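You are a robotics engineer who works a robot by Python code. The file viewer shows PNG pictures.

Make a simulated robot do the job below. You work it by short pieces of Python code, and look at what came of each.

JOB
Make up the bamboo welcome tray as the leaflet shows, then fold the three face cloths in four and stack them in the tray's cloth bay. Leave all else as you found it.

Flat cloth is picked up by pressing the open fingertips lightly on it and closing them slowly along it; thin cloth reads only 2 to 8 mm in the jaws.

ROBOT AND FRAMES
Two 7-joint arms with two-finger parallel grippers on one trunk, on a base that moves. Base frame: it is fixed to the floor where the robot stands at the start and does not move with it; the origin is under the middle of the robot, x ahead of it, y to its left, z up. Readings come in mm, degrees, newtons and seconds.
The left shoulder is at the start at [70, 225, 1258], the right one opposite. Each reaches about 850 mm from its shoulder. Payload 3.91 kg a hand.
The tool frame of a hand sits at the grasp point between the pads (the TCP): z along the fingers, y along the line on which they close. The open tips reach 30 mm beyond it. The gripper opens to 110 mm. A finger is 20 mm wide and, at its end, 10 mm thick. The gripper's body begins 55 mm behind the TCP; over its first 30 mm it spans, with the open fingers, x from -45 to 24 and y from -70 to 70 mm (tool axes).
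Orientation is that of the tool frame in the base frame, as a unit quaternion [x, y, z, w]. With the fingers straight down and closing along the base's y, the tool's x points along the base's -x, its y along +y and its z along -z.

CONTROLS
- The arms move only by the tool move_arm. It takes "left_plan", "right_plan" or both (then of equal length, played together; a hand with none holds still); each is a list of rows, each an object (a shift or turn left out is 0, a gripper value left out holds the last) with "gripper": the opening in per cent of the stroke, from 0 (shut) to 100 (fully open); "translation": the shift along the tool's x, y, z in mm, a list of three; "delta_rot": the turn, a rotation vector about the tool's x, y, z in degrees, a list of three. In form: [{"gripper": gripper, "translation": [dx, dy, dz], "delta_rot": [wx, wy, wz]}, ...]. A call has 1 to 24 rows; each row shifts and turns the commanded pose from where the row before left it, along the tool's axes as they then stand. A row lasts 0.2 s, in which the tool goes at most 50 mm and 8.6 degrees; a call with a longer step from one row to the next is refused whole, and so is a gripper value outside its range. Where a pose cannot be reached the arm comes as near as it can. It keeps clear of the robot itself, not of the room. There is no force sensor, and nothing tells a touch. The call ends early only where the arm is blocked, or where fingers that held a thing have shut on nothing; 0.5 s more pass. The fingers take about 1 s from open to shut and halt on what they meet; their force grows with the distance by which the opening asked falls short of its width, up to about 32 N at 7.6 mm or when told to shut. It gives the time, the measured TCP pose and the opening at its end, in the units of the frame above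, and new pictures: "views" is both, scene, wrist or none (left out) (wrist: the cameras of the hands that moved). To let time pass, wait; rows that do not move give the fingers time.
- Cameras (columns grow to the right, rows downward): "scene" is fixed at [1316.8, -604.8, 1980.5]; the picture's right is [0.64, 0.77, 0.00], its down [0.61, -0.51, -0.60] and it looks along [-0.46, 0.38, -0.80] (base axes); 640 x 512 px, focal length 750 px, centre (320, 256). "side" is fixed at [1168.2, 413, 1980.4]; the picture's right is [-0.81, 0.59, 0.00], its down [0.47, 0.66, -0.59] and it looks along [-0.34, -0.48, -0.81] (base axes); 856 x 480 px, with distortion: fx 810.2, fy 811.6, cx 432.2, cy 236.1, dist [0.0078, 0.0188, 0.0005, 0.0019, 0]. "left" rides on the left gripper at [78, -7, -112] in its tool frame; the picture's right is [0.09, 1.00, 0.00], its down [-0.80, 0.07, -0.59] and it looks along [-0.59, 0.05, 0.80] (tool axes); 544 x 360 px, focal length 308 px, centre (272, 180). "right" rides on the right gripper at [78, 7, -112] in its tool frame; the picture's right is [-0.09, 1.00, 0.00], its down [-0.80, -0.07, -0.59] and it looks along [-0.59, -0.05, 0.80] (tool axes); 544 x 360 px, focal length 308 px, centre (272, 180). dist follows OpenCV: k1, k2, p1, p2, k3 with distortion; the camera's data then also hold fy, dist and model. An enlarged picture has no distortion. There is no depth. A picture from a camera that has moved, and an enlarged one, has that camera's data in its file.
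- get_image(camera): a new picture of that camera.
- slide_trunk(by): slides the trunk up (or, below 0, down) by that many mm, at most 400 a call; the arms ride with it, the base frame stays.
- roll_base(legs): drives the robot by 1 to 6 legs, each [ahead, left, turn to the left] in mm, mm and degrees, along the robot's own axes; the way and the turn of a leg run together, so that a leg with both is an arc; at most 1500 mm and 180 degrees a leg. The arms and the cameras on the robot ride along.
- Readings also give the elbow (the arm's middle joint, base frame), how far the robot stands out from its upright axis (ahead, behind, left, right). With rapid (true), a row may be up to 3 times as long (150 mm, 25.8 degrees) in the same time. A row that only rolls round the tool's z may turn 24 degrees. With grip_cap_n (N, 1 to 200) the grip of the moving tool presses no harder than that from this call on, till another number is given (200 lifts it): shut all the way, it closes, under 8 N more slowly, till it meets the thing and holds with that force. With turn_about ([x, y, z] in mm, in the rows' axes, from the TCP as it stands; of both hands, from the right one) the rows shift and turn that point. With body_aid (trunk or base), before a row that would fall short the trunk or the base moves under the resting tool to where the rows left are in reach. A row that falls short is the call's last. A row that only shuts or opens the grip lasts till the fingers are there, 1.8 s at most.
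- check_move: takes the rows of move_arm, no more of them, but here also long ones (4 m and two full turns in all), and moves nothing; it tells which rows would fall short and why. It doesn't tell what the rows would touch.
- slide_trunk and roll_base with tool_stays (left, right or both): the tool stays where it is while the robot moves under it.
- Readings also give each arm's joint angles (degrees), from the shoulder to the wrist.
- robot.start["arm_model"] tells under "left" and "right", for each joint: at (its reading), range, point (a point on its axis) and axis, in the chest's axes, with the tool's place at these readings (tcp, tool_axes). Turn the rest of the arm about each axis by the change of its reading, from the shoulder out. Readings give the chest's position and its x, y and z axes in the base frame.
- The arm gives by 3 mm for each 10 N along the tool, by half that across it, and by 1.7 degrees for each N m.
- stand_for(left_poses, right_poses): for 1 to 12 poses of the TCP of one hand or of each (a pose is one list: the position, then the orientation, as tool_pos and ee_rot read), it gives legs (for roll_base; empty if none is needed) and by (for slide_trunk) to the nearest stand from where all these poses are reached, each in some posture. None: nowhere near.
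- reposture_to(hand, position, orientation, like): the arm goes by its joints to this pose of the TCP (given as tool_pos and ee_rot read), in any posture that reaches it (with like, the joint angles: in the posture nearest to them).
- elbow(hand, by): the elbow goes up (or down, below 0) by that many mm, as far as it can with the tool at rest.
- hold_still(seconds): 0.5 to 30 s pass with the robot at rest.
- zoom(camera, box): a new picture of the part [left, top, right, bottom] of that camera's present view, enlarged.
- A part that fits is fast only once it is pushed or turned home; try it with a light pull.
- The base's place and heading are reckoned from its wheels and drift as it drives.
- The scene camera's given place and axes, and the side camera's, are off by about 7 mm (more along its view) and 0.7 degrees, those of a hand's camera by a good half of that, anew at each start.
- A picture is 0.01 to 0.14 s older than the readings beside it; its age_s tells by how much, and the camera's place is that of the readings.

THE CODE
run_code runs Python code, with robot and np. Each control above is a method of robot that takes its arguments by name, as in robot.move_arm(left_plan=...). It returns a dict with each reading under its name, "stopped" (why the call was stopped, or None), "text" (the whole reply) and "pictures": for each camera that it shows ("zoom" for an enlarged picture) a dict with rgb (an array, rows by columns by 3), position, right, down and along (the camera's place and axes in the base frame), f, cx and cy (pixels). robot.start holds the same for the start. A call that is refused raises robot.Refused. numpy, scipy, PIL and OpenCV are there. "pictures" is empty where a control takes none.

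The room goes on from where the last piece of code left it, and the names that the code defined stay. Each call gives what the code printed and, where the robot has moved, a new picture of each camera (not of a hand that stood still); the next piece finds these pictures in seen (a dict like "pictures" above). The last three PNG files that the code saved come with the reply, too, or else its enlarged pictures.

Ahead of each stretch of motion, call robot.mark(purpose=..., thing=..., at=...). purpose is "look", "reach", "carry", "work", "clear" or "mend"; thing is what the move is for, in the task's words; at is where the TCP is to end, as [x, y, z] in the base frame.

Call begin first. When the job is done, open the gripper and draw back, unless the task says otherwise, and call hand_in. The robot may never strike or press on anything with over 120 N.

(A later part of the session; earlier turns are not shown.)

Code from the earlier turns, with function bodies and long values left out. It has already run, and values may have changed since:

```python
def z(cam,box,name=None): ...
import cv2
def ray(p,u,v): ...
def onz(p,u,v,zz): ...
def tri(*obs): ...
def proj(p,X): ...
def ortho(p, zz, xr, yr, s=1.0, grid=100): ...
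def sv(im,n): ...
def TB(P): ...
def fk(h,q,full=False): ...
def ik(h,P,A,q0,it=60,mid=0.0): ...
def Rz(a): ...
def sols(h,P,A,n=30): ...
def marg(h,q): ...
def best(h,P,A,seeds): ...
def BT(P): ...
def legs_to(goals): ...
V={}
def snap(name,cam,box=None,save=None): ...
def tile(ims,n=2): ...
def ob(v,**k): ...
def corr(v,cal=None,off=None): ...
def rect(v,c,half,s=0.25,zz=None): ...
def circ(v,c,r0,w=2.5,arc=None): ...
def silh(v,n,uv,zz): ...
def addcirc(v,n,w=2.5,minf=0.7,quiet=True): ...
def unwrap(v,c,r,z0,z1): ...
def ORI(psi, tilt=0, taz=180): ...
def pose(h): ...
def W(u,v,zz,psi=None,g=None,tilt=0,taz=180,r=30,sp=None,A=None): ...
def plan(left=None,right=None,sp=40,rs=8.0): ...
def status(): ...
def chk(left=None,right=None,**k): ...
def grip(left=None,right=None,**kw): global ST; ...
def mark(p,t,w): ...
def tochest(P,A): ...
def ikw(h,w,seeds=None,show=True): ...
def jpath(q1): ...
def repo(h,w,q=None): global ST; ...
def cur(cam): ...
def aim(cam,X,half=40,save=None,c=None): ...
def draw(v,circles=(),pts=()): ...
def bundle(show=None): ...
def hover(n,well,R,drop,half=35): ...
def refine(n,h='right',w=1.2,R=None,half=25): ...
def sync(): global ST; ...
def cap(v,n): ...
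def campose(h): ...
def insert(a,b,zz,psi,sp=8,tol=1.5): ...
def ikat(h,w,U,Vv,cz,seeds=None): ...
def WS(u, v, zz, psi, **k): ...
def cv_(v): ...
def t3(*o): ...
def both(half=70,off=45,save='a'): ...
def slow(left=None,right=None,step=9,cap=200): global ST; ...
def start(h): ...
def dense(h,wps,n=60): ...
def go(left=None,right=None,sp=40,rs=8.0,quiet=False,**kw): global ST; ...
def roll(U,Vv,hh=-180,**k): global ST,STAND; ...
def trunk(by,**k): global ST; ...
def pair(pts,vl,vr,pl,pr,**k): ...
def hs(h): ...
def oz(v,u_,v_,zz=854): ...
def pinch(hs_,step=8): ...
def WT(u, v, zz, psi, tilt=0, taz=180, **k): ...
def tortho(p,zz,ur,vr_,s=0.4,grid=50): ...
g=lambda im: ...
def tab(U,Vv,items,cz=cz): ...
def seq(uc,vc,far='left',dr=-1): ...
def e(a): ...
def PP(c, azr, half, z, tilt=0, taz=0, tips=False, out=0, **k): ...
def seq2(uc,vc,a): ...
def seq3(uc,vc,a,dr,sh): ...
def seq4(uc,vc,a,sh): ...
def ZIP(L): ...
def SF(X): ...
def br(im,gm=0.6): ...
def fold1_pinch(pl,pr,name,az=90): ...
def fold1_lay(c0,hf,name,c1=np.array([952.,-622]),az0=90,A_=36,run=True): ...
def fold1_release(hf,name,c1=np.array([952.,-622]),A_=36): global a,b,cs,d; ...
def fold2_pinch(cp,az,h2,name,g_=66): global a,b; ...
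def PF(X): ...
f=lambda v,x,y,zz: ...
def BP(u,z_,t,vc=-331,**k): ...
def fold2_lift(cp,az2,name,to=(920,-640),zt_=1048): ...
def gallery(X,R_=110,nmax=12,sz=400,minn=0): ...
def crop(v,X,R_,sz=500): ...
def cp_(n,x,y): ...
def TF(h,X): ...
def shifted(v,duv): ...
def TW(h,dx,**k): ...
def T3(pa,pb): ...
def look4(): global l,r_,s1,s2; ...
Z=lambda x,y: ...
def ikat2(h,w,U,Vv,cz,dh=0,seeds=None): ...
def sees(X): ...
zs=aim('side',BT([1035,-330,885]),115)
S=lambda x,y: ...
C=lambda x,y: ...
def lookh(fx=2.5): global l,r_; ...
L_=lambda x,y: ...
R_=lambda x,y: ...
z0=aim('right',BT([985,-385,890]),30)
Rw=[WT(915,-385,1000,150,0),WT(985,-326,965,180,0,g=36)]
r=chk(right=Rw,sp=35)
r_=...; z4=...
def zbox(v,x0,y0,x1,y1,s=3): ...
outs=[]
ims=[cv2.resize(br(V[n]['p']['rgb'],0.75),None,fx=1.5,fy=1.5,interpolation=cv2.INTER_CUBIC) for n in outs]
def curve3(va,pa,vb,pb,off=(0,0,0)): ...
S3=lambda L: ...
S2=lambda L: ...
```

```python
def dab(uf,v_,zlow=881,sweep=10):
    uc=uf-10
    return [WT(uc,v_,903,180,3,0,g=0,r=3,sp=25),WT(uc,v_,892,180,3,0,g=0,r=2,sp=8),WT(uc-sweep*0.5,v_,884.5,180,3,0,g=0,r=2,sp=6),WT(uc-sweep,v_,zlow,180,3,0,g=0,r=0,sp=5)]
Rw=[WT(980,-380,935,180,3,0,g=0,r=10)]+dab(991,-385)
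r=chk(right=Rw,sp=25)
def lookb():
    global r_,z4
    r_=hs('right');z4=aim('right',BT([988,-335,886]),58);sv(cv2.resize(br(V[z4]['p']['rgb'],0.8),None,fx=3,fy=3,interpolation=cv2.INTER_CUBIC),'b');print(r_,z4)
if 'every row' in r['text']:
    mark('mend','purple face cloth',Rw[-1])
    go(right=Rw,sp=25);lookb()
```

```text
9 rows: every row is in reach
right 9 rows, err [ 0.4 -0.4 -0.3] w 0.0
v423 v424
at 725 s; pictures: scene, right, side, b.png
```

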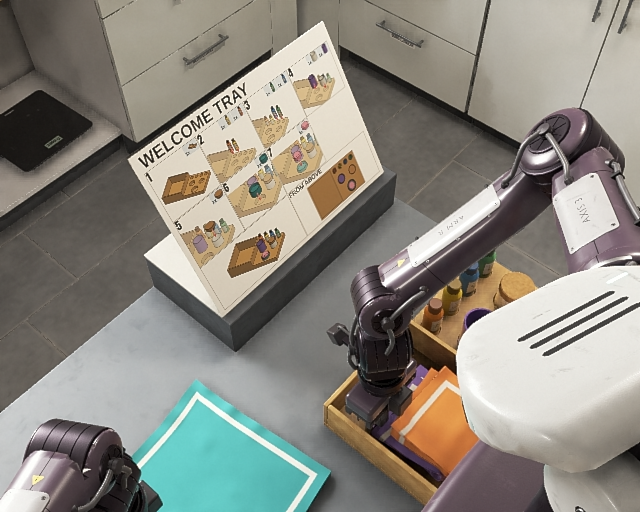

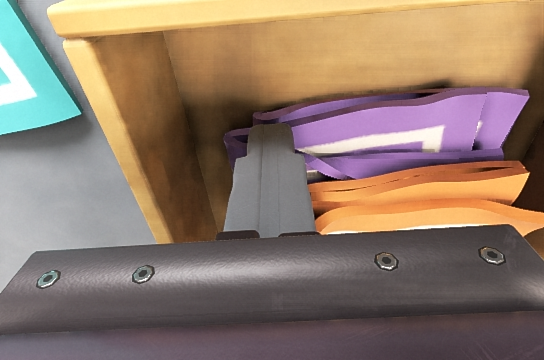

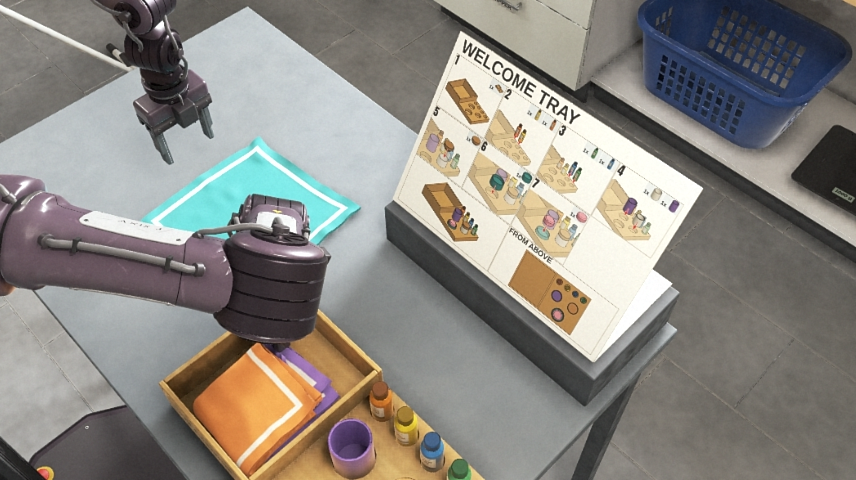

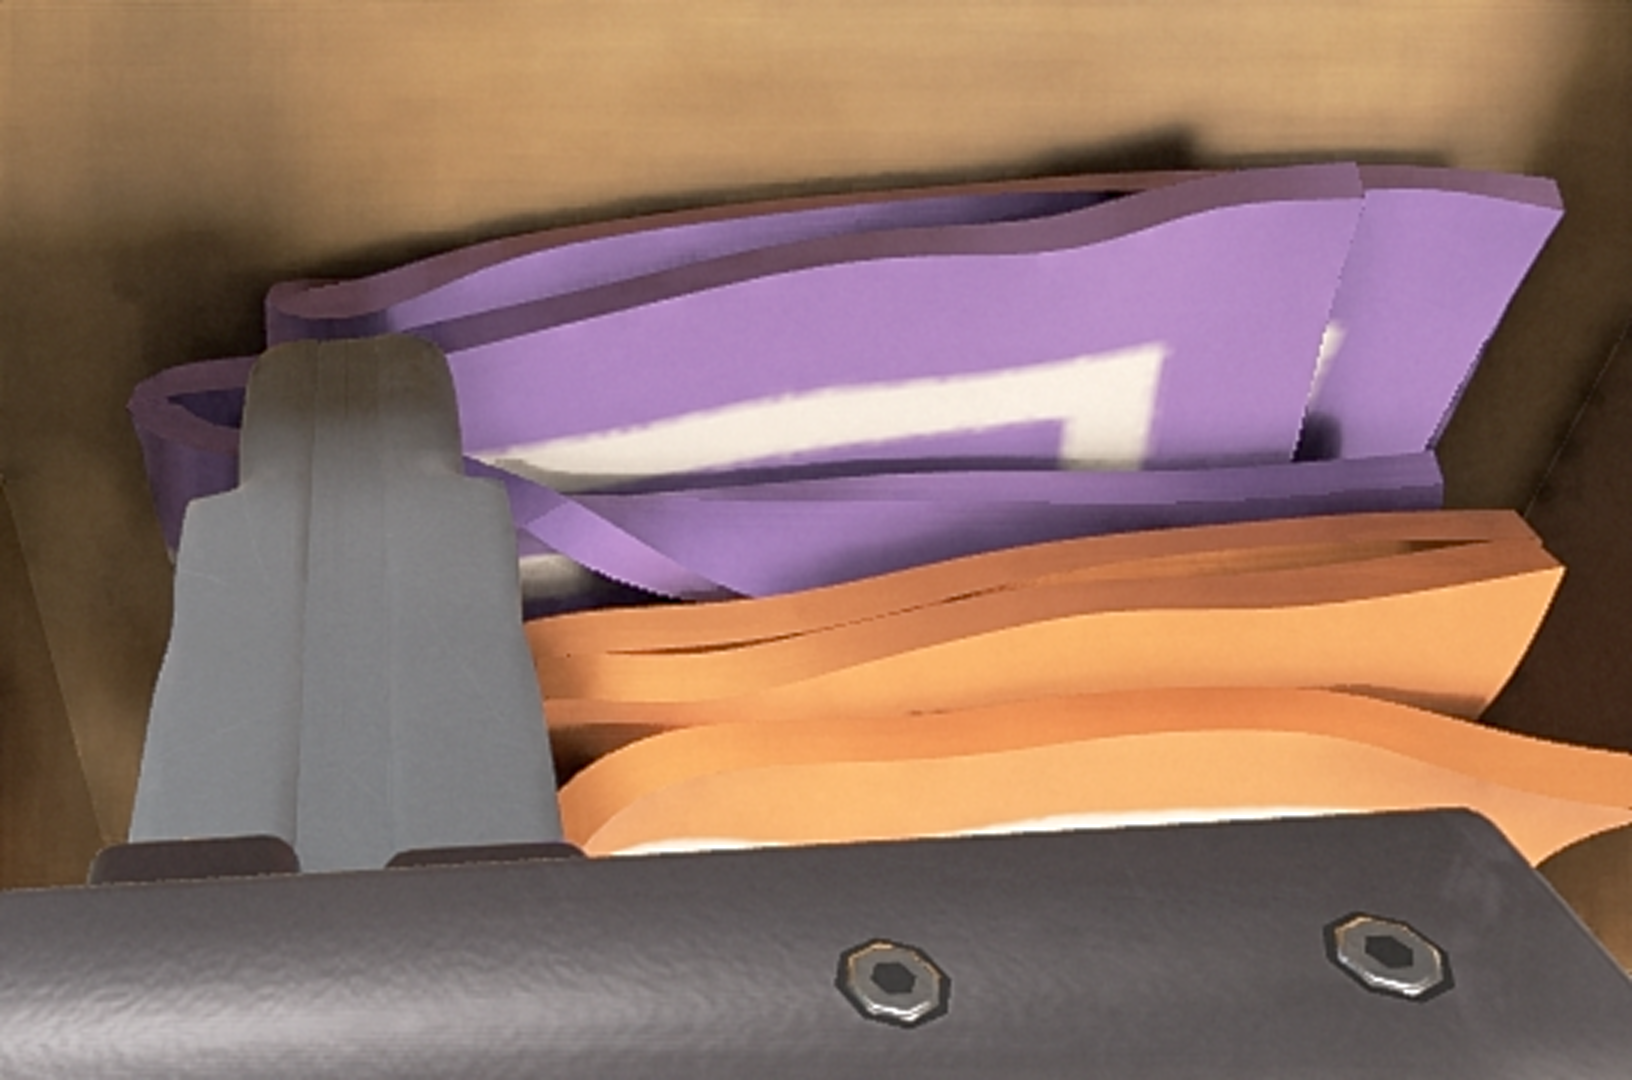

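```python
for p,zz in [((470,457),881),((570,498),886),((680,562),890),((760,598),890),((760,612),892),((1000,555),888),((1500,512),887)]: print(p,oz(z4,p[0]/3,p[1]/3,zz))
def hop(uf0,v0): return [WT(uf0-10,v0+3,893,180,3,0,g=0,r=4,sp=14)]
def dab2(uf,v_,zlow=880.5,sweep=10):
    uc=uf-10
    return [WT(uc-2,v_-3,900,180,3,0,g=0,r=4,sp=14),WT(uc,v_,893,180,3,0,g=0,r=2,sp=8),WT(uc-sweep*0.45,v_,885,180,3,0,g=0,r=2,sp=6),WT(uc-sweep,v_,zlow,180,3,0,g=0,r=0,sp=5)]
Rw=hop(981,-385)+dab2(989,-363)
r=chk(right=Rw,sp=25)
if 'every row' in r['text']:
    go(right=Rw,sp=25);lookb()
```

```text
(470, 457) [ 976.8 -373.5  881. ]
(570, 498) [ 979.6 -363.5  886. ]
(680, 562) [ 986.  -352.4  890. ]
(760, 598) [ 991.7 -343.5  890. ]
(760, 612) [ 992. -344.  892.]
(1000, 555) [ 989.8 -317.8  888. ]
(1500, 512) [ 989.6 -265.6  887. ]
7 rows: every row is in reach
right 7 rows, err [-0.4 -0.1  0.1] w 0.0
v425 v426
at 727 s; pictures: scene, right, side, b.png
```

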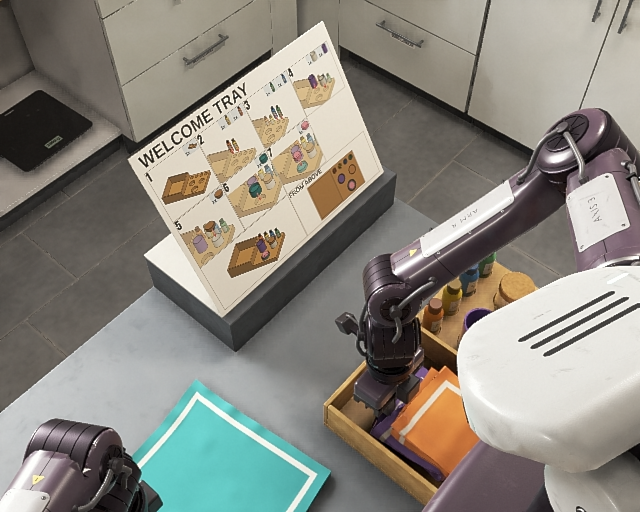

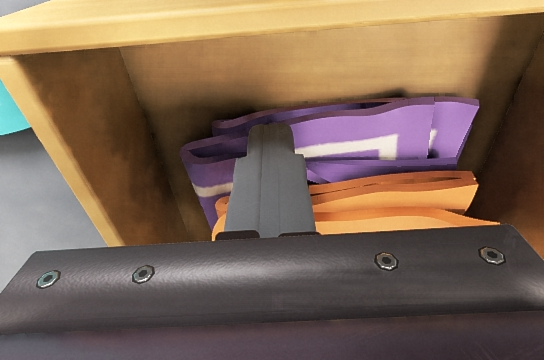

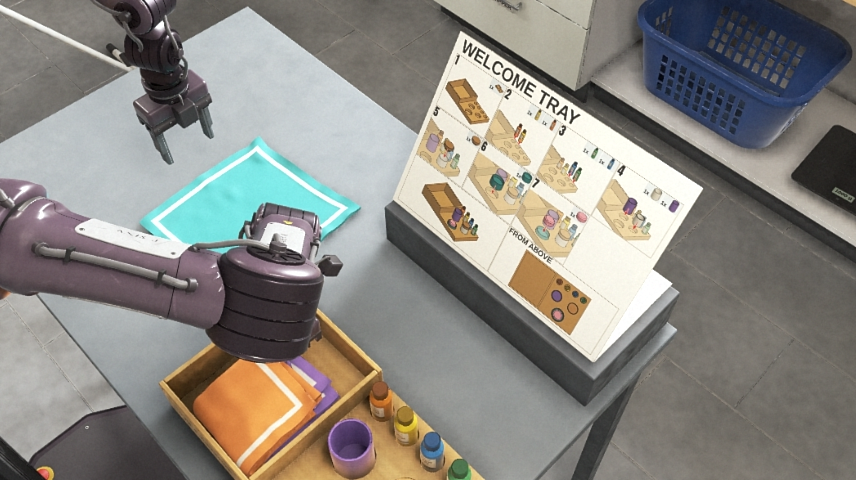

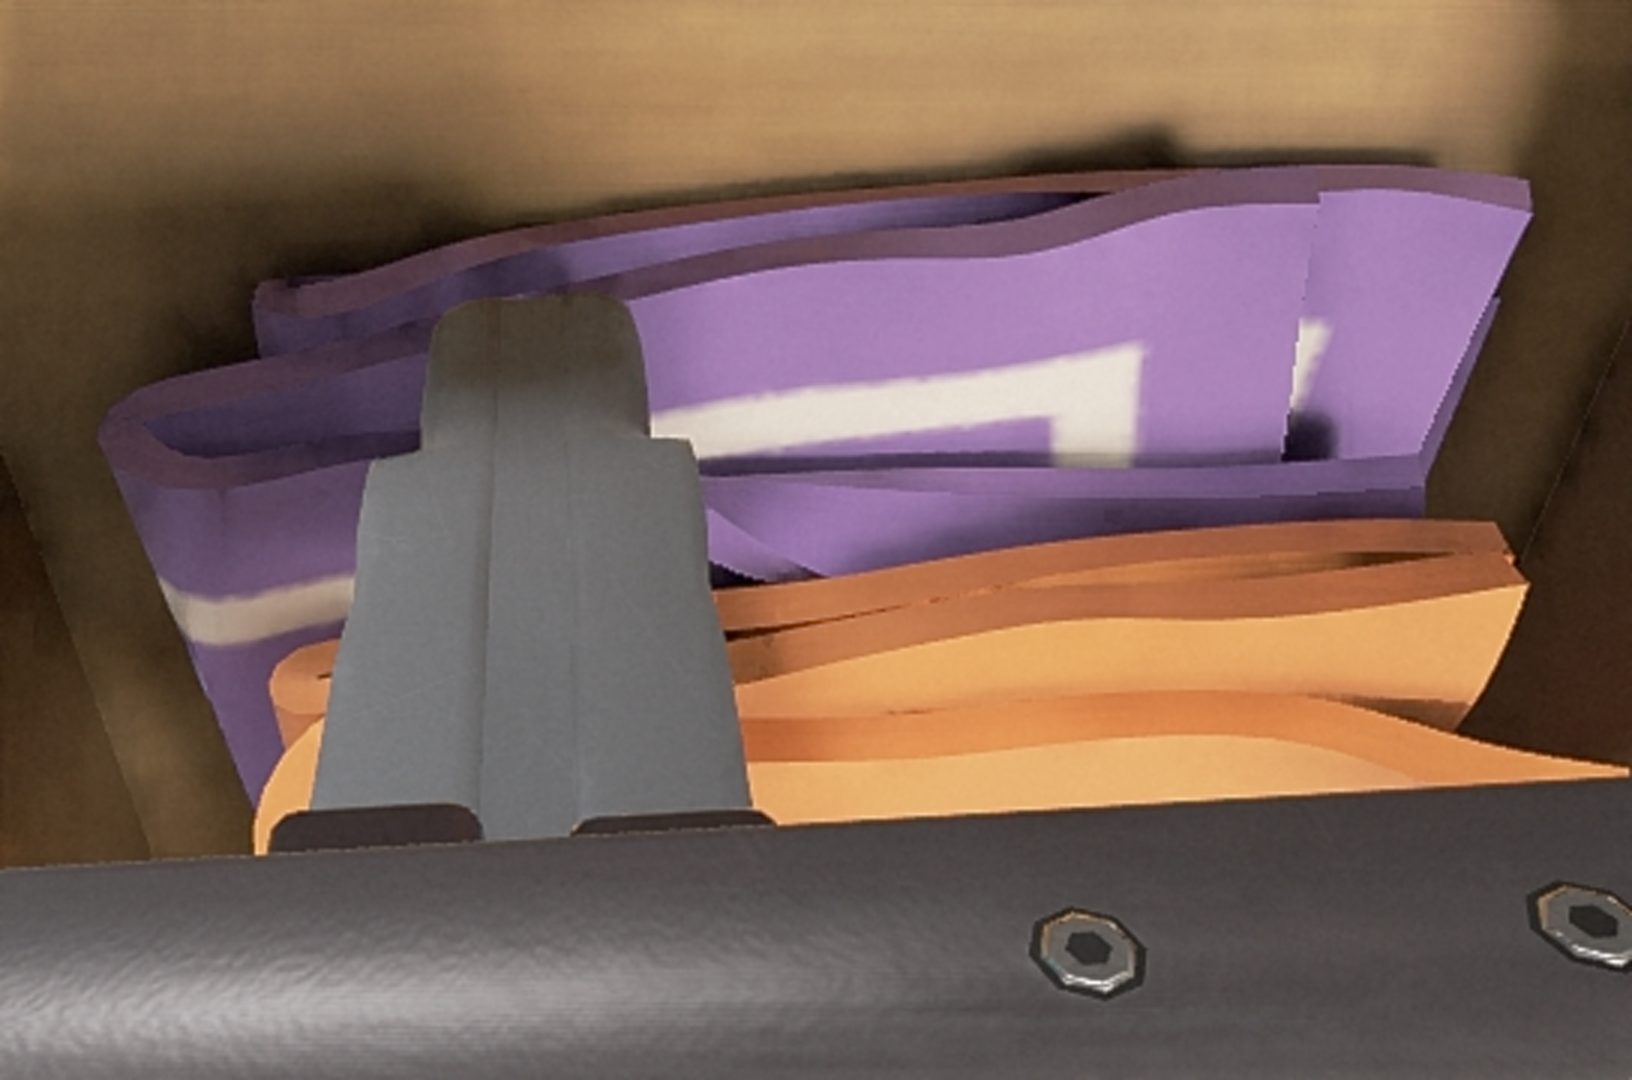

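```python
for p,zz in [((705,510),886),((770,548),889),((820,578),890),((820,590),891),((200,460),881)]: print(p,oz(z4,p[0]/3,p[1]/3,zz))
Rw=hop(979,-363)+dab2(990,-348,zlow=880,sweep=11)
r=chk(right=Rw,sp=25)
if 'every row' in r['text']:
    go(right=Rw,sp=25);lookb()
```

```text
(705, 510) [ 982.7 -347.   886. ]
(770, 548) [ 986.  -340.5  889. ]
(820, 578) [ 989.8 -335.3  890. ]
(820, 590) [ 990.6 -335.4  891. ]
(200, 460) [ 974.9 -400.2  881. ]
7 rows: every row is in reach
right 7 rows, err [-0.6  0.4 -0.4] w 0.0
v427 v428
at 729 s; pictures: scene, right, side, b.png
```

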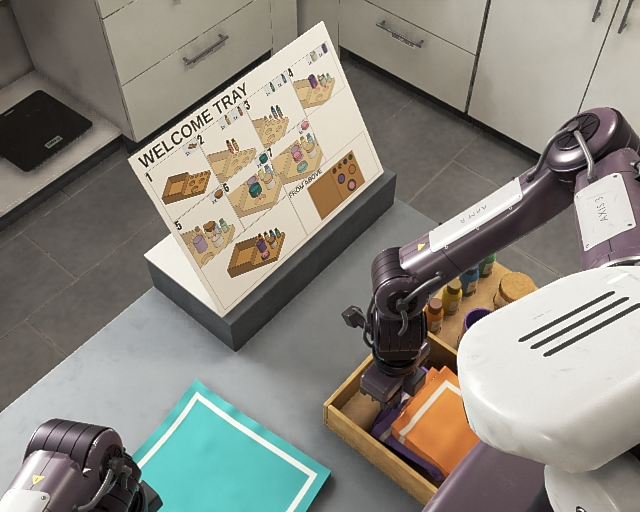

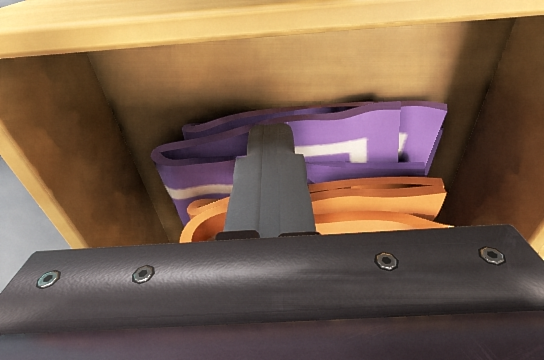

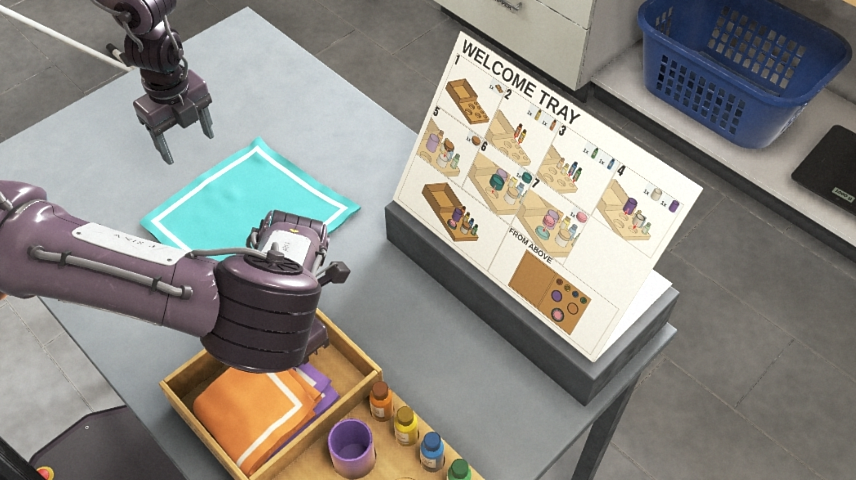

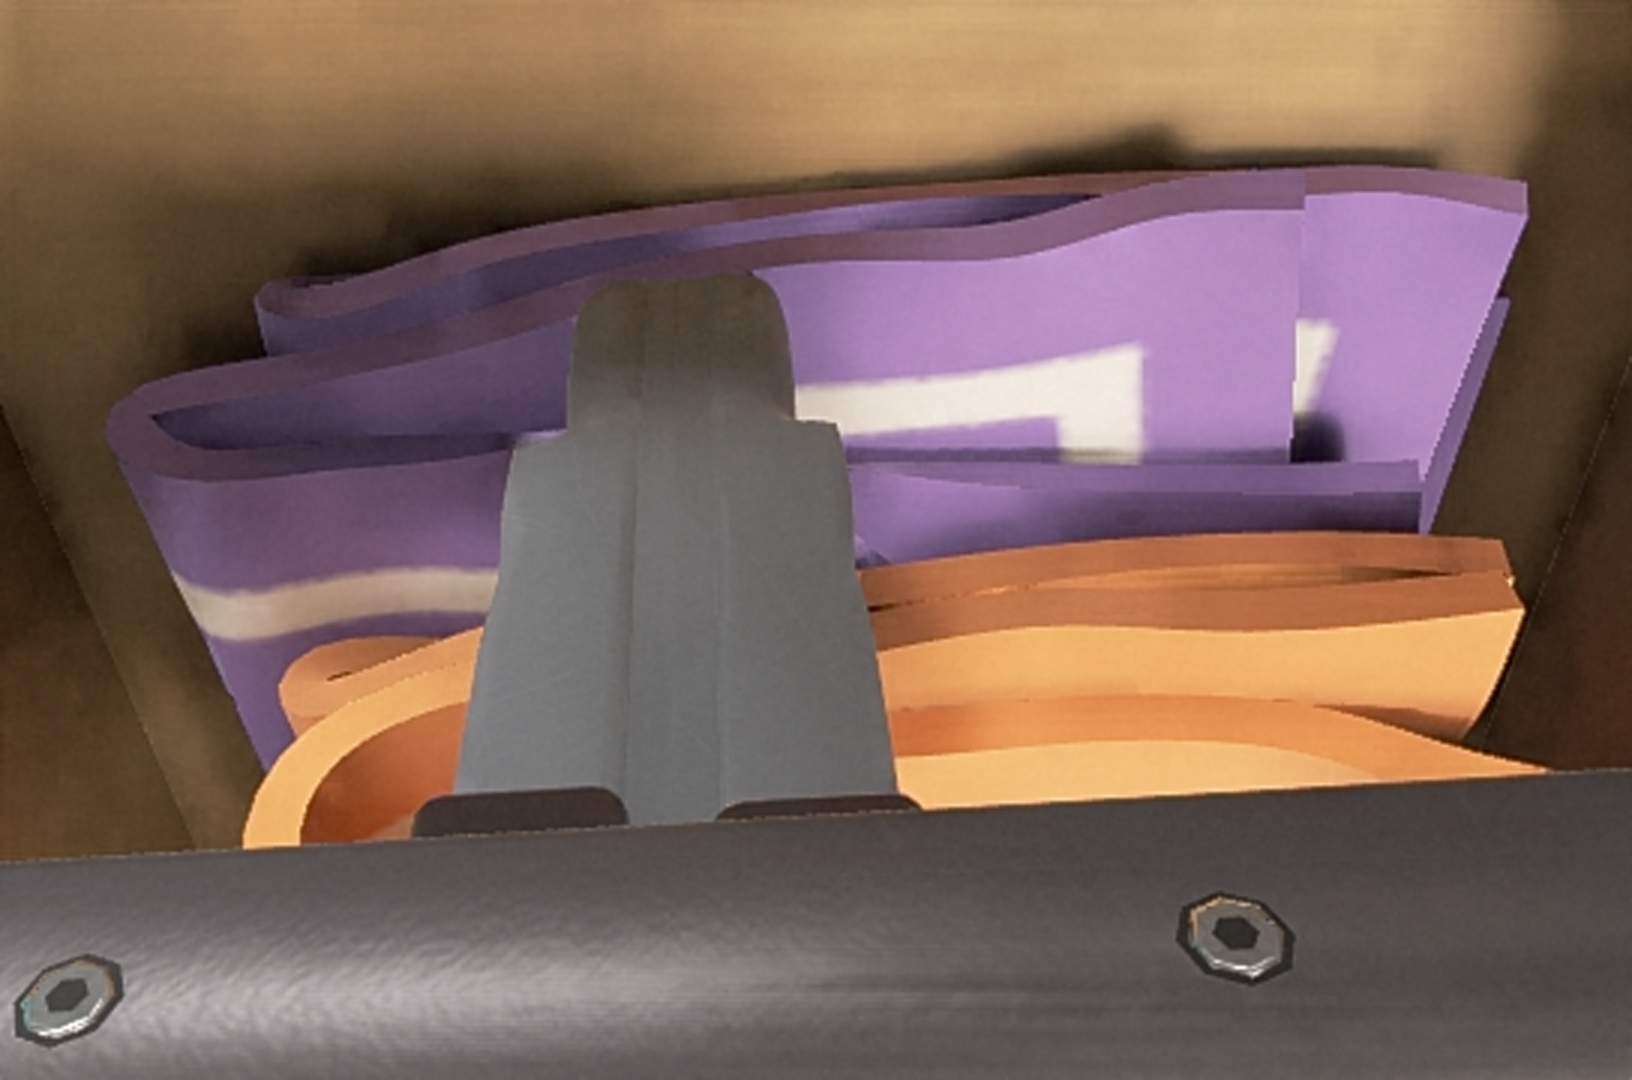

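```python
def EE(u_,z_,v_=-346,t=25,**k): return WT(u_-10*np.cos(np.radians(t)),v_,z_-10*np.sin(np.radians(t)),180,t,0,g=0,**k)
Rw=[EE(981,888,t=12,r=2,sp=8),EE(985,886.5,r=2,sp=8),EE(994,886.5,r=2,sp=4),EE(999,896,r=3,sp=5),EE(1004,910,r=3,sp=6),EE(1007,918,sp=6)]
r=chk(right=Rw,sp=20,rs=6)
if 'every row' in r['text']:
    mark('mend','purple face cloth',Rw[-1])
    go(right=Rw,sp=20,rs=6);lookb();s2=aim('side',BT([1000,-330,890]),90);s1=aim('scene',BT([1000,-330,890]),90);sv(tile([V[s2]['p']['rgb'],V[s1]['p']['rgb']]),'a')
```

```text
13 rows: every row is in reach
right 13 rows, err [-0.6  0.7  0.5] w 0.0
v429 v430
at 732 s; pictures: scene, right, side, b.png, a.png
```

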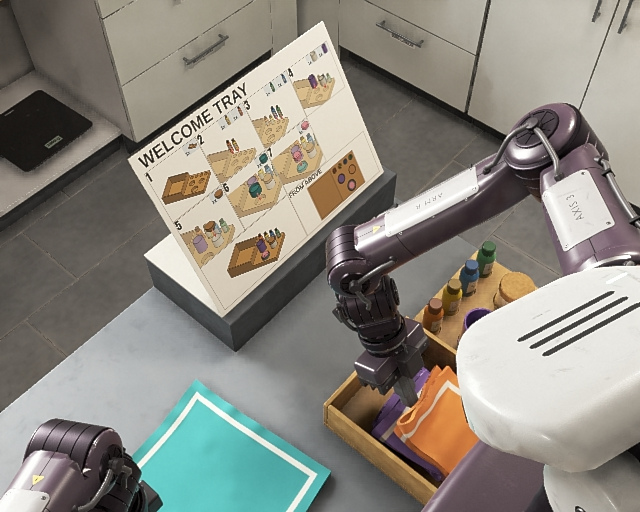

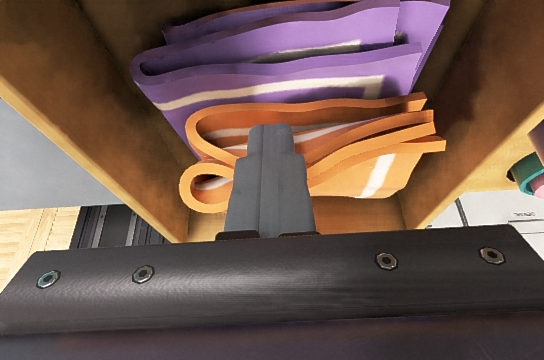

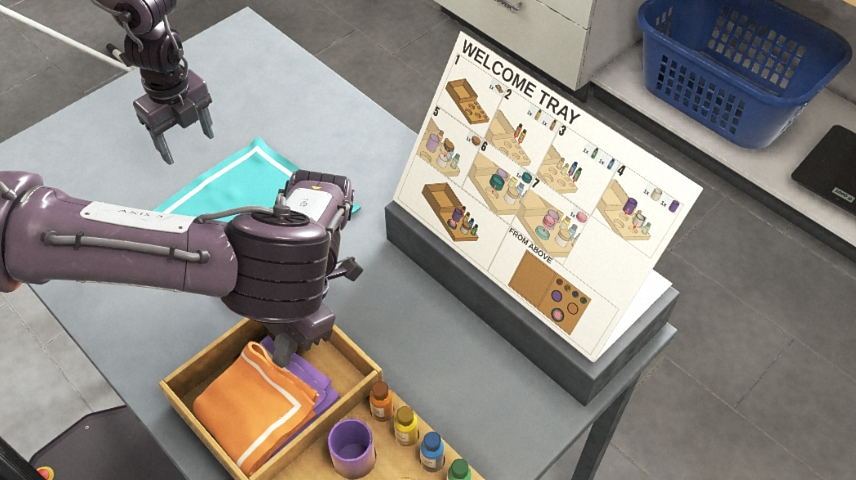

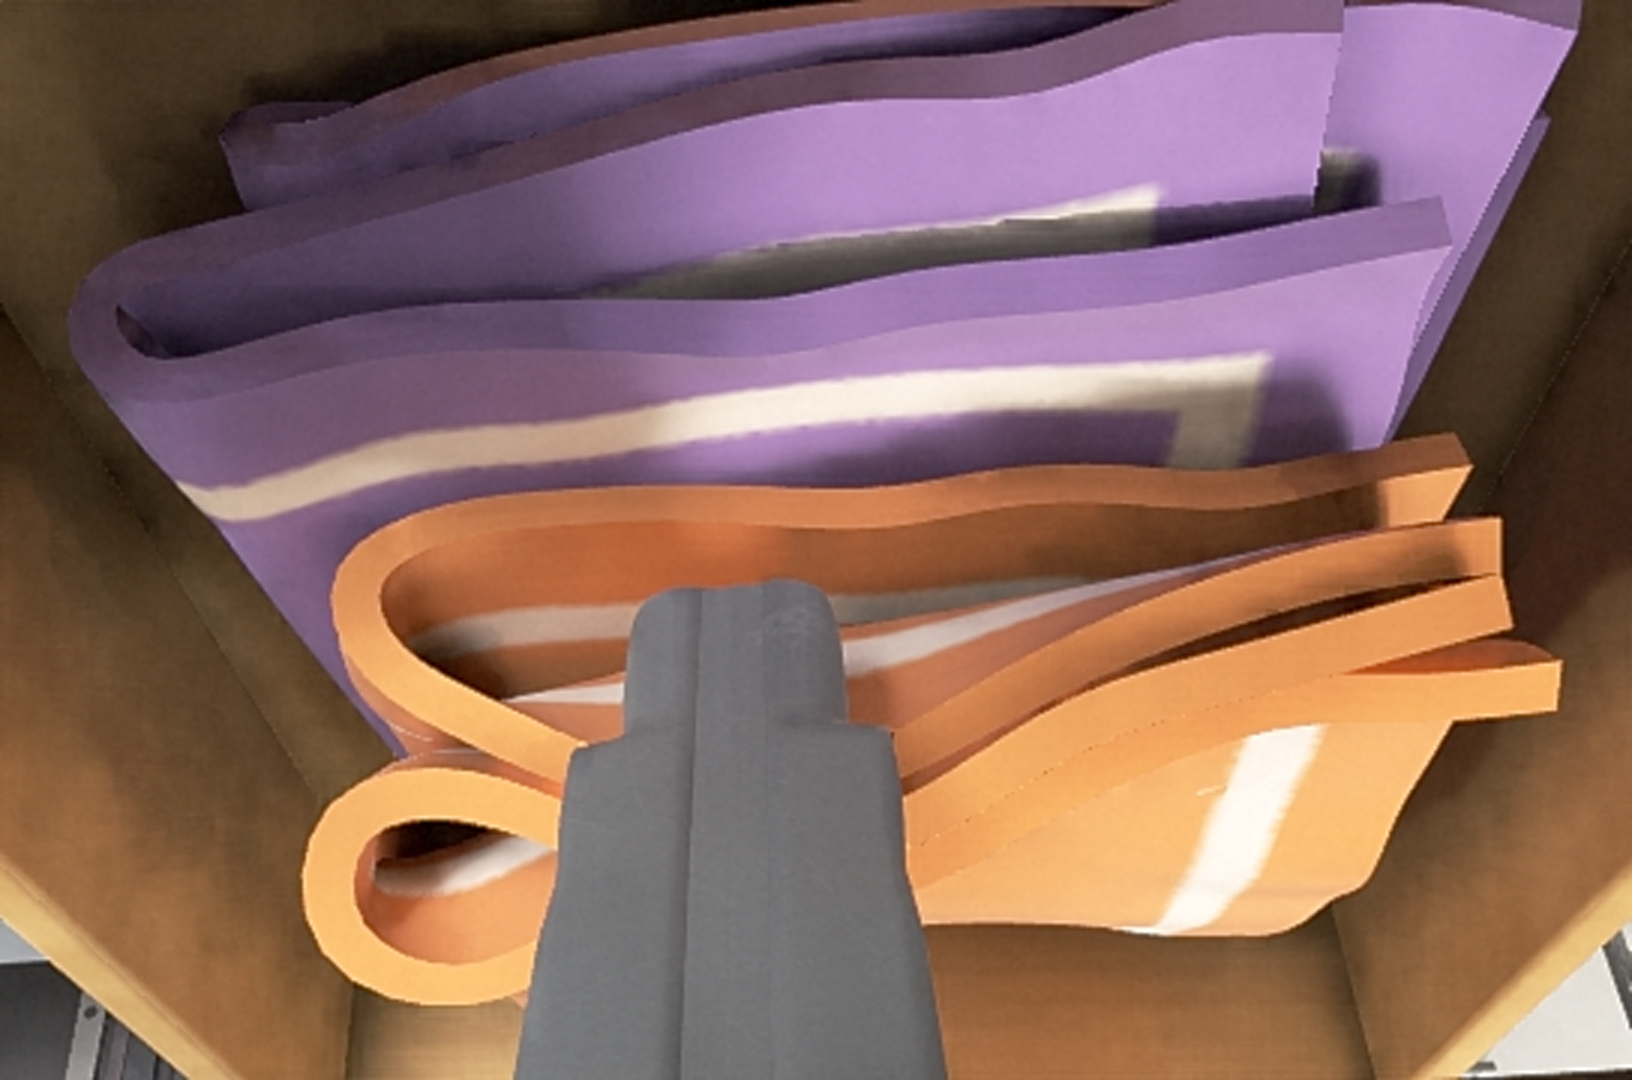

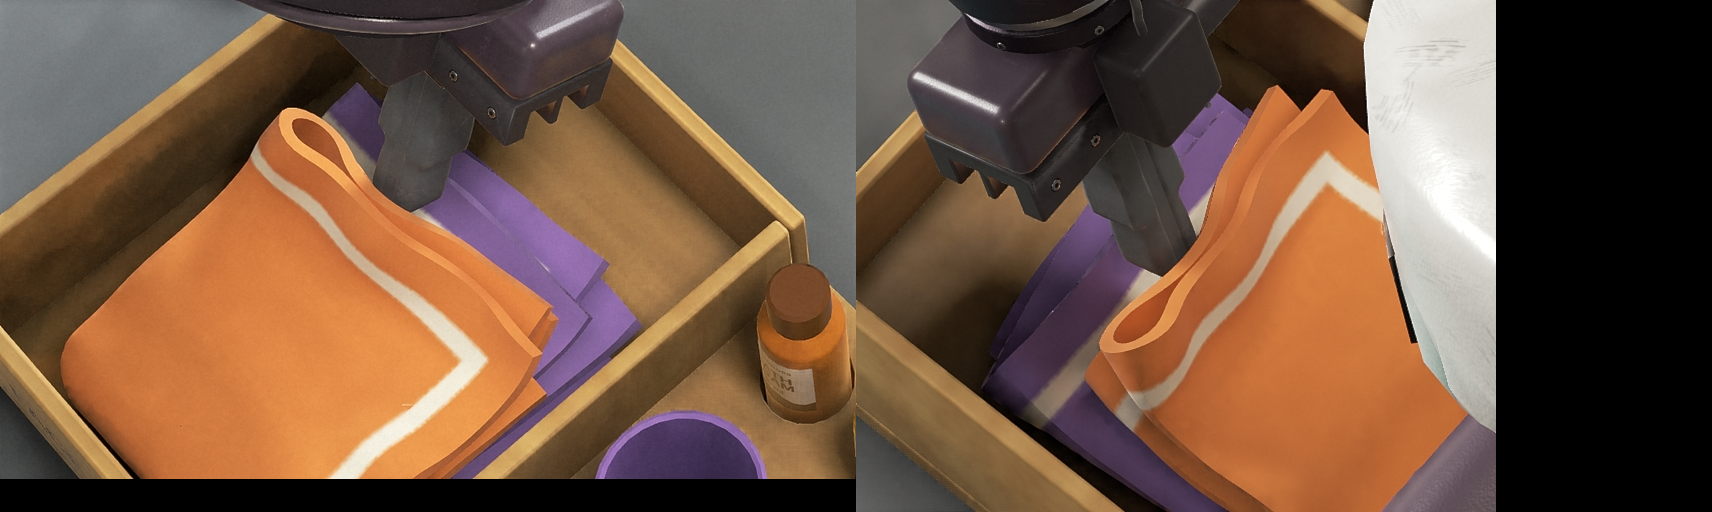

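```python
Rw=[EE(1001,907,r=3,sp=7),EE(990,900,r=4,sp=8),EE(976,908,t=22,r=8,sp=14),WT(955,-352,965,172,10,0,g=30,r=20),WT(890,-440,985,135,0,g=60),W(829.5,-522,965,95,g=72)]
r=chk(right=Rw,sp=35)
if 'every row' in r['text']:
    mark('reach','teal face cloth',W(829.5,-522,882,95))
    go(right=Rw,sp=35)
    r_=hs('right');l=hs('left');zs=aim('side',BT([1035,-330,885]),115);sv(cv2.resize(V[zs]['p']['rgb'],None,fx=1.5,fy=1.5,interpolation=cv2.INTER_CUBIC),'b')
    sv(tile([tortho(cv_(n),854,(660,1020),(-820,-460),s=0.5) for n in (l,r_)]),'a');print(l,r_,zs)
```

```text
18 rows: every row is in reach
right 18 rows, err [ 0.7 -1.7  0.2] w 72.5
v434 v433 v435
at 736 s; pictures: scene, right, side, b.png, a.png
```

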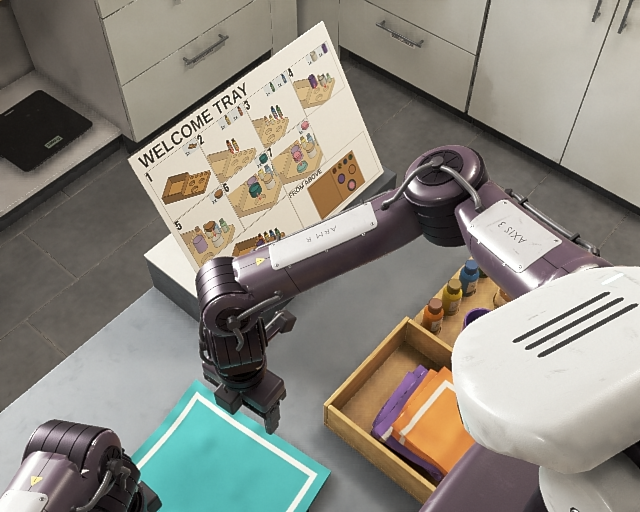

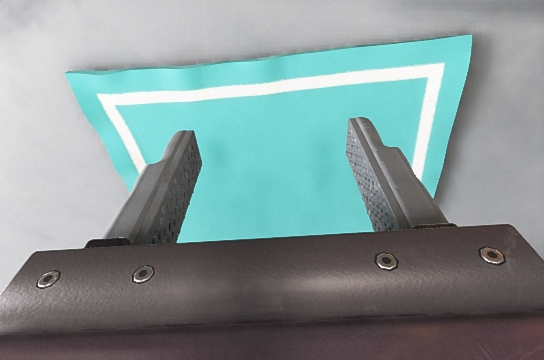

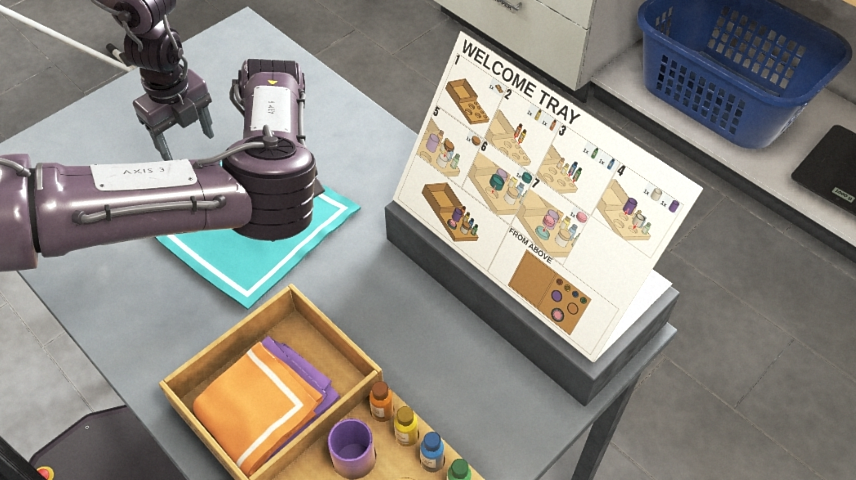

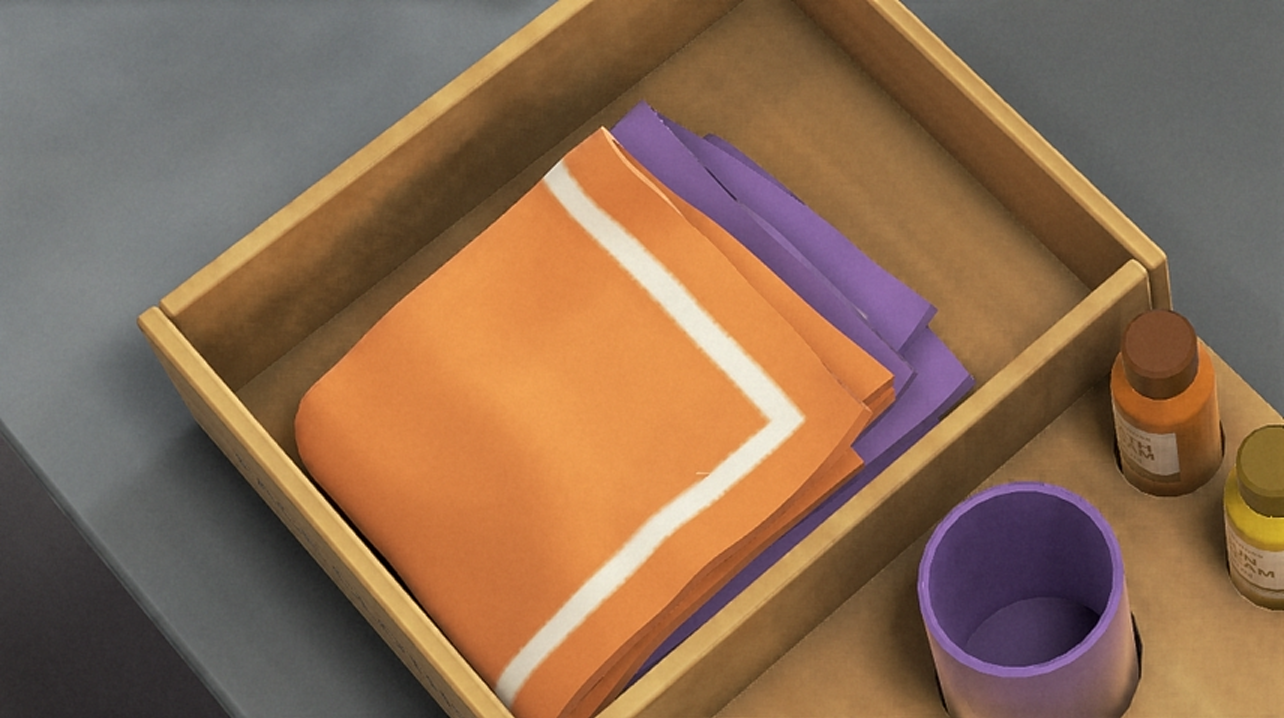

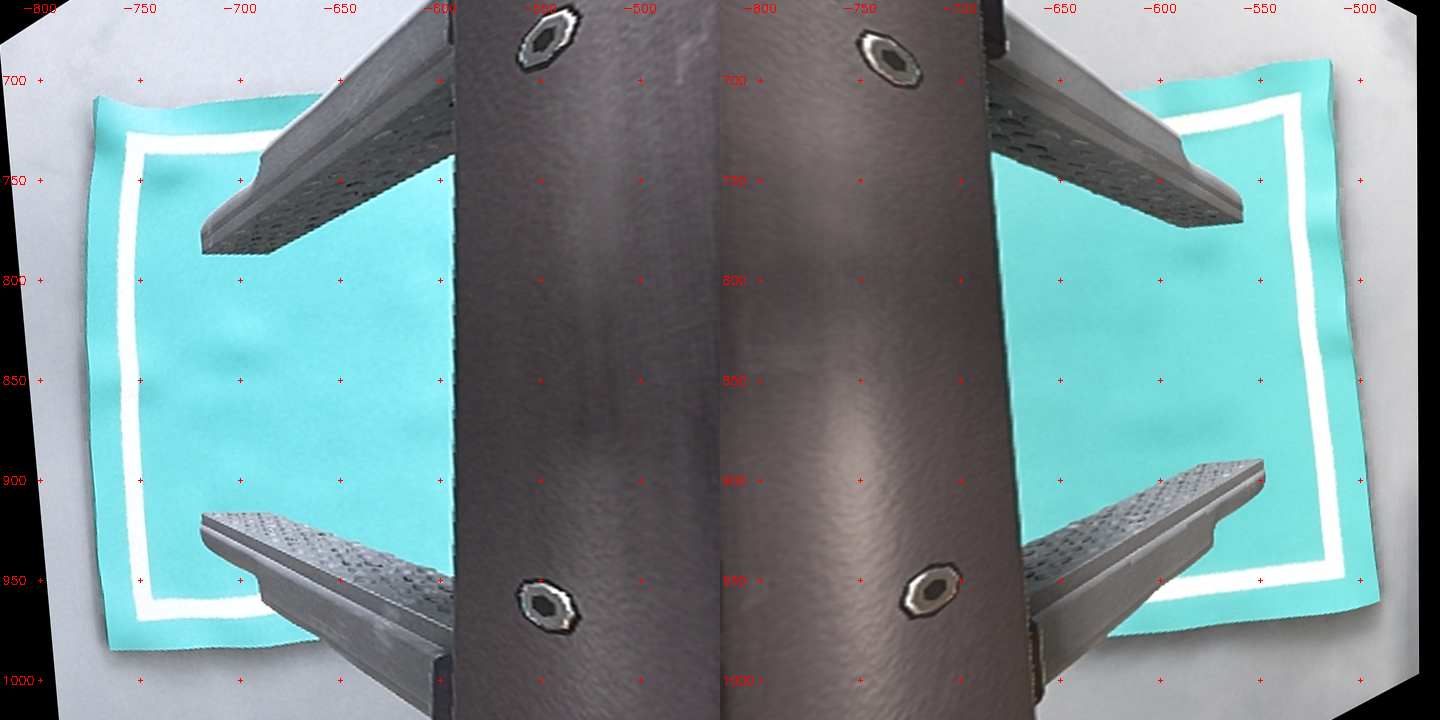

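```python
fold1_pinch((851,-758),(830.5,-522),'teal face cloth',az=94.5)
l=hs('left');r_=hs('right')
sv(tile([tortho(cv_(n),854,(660,1020),(-820,-460),s=0.5) for n in (l,r_)]),'a');print(l,r_);status()
```

```text
left 6 rows, err [-0.3 -0.1  1.6] w 62.6
right 6 rows, err [-0.3 -0.5  2. ] w 72.5
left width 15.8 [ 850.5 -757.4  883.8] None
right width 15.4 [ 829.8 -522.9  884.1] None
left width 5.0 None
right width 6.9 None
v436 v437
left [ 849.8 -757.4  883.7] psi 274.8 tilt 0.0 w 5.0 [  69.   21. -112.   74.  -56.  -11.   58.] elb [ 977. -963. 1307.]
right [ 829.7 -523.   884.2] psi 94.8 tilt 0.6 w 6.9 [  66.   23. -106.   70.  -58.  -12.   42.] elb [ 981. -323. 1297.]
t 748.8 stopped None
at 749 s; pictures: scene, right, left, side, a.png
```

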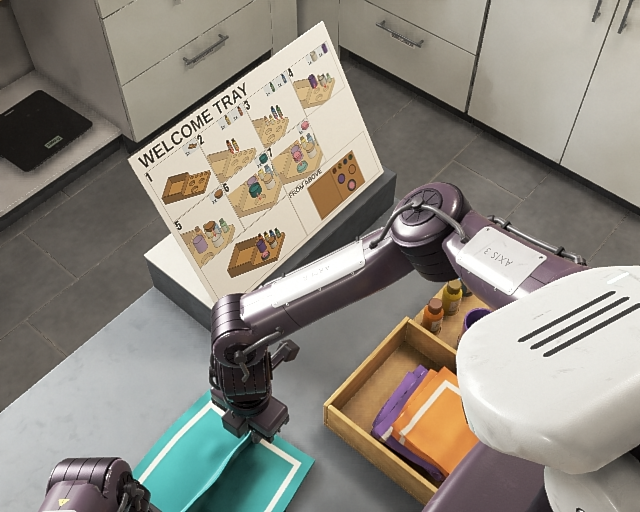

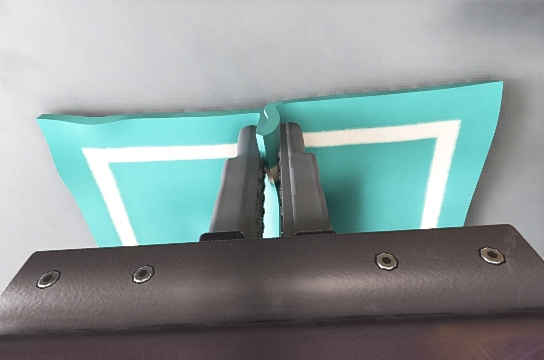

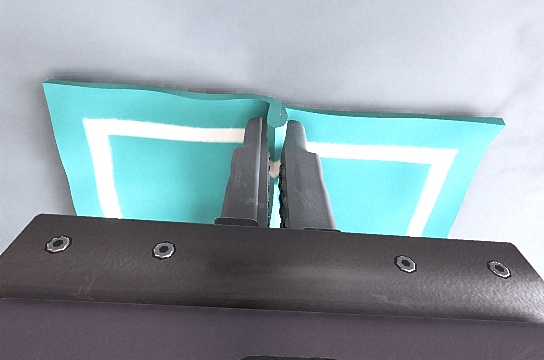

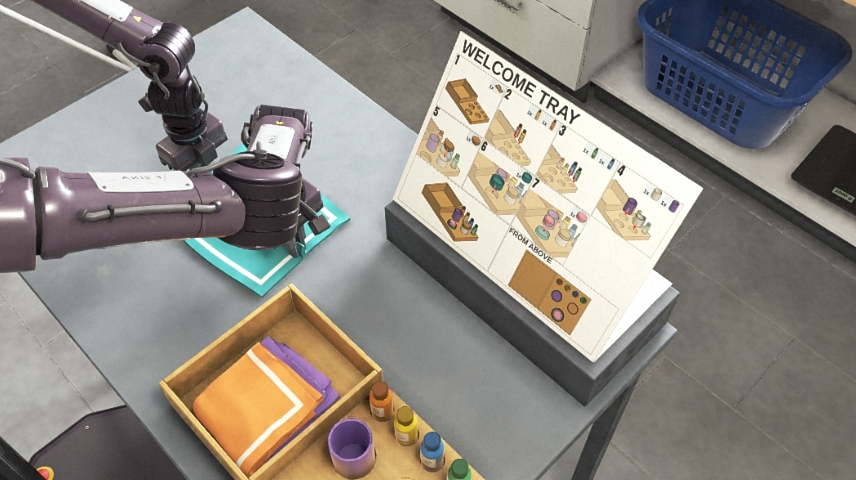

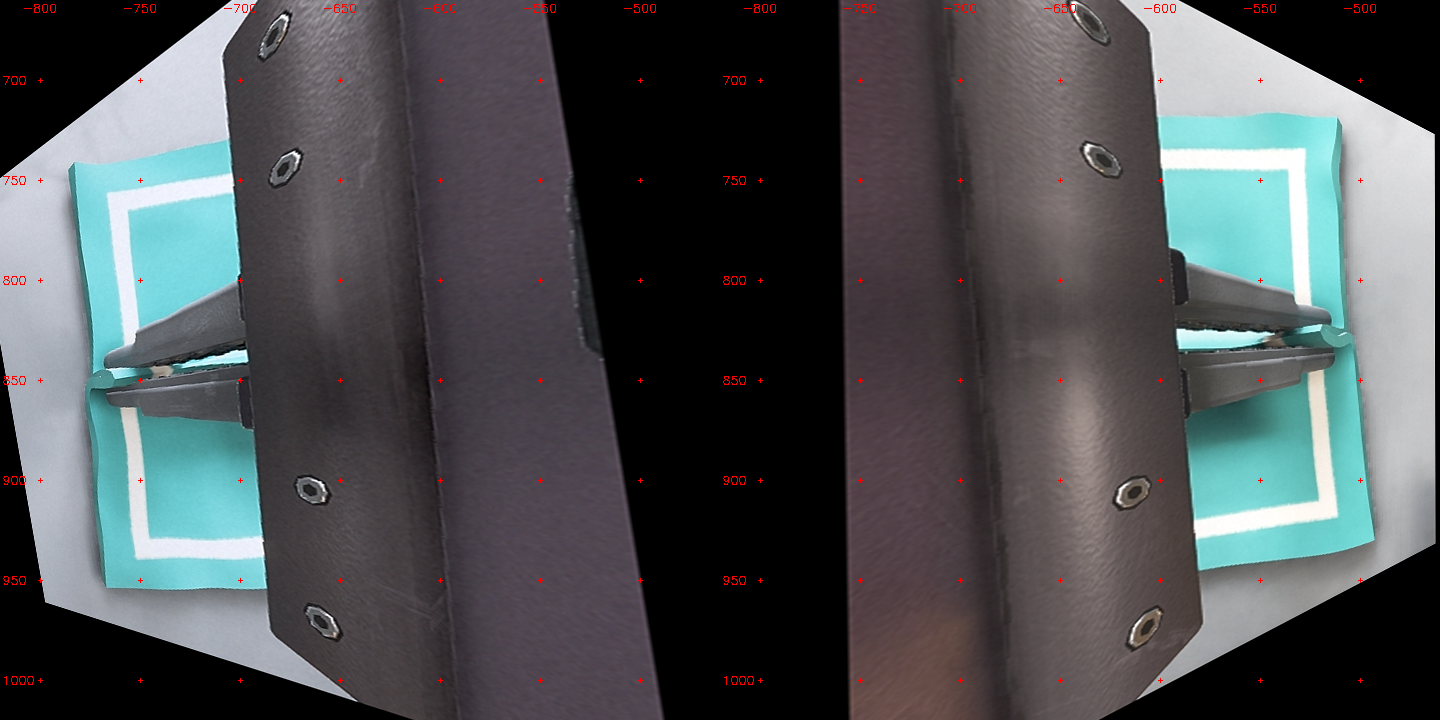

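```python
fold1_lay((840,-640.2),117.8,'teal face cloth',az0=94.9)
l=hs('left');r_=hs('right');s2=aim('side',BT([890,-660,860]),200)
sv(V[s2]['p']['rgb'],'a');print(l,r_,s2);status()
```

```text
26 rows: every row is in reach
left 16 rows, err [-0.4  0.5 -0.5] w 4.6
right 16 rows, err [ 0.3  0.8 -0.2] w 6.4
left 15 rows, err [-0.1 -0.6 -0.2] w 4.6
right 15 rows, err [-0.4 -0.2 -0.5] w 6.2
v438 v439 v440
left [ 921.7 -790.2  890.8] psi 306.2 tilt 7.1 w 4.6 [  74.   32. -121.   91.  -50.   -7.   94.] elb [  990. -1013.  1334.]
right [ 782.9 -599.2  890.5] psi 126.0 tilt 7.1 w 6.2 [  68.   -8. -115.   30.  -67.    7.    7.] elb [ 971. -479. 1295.]
t 756.7 stopped None
at 757 s; pictures: scene, right, left, side, a.png
```

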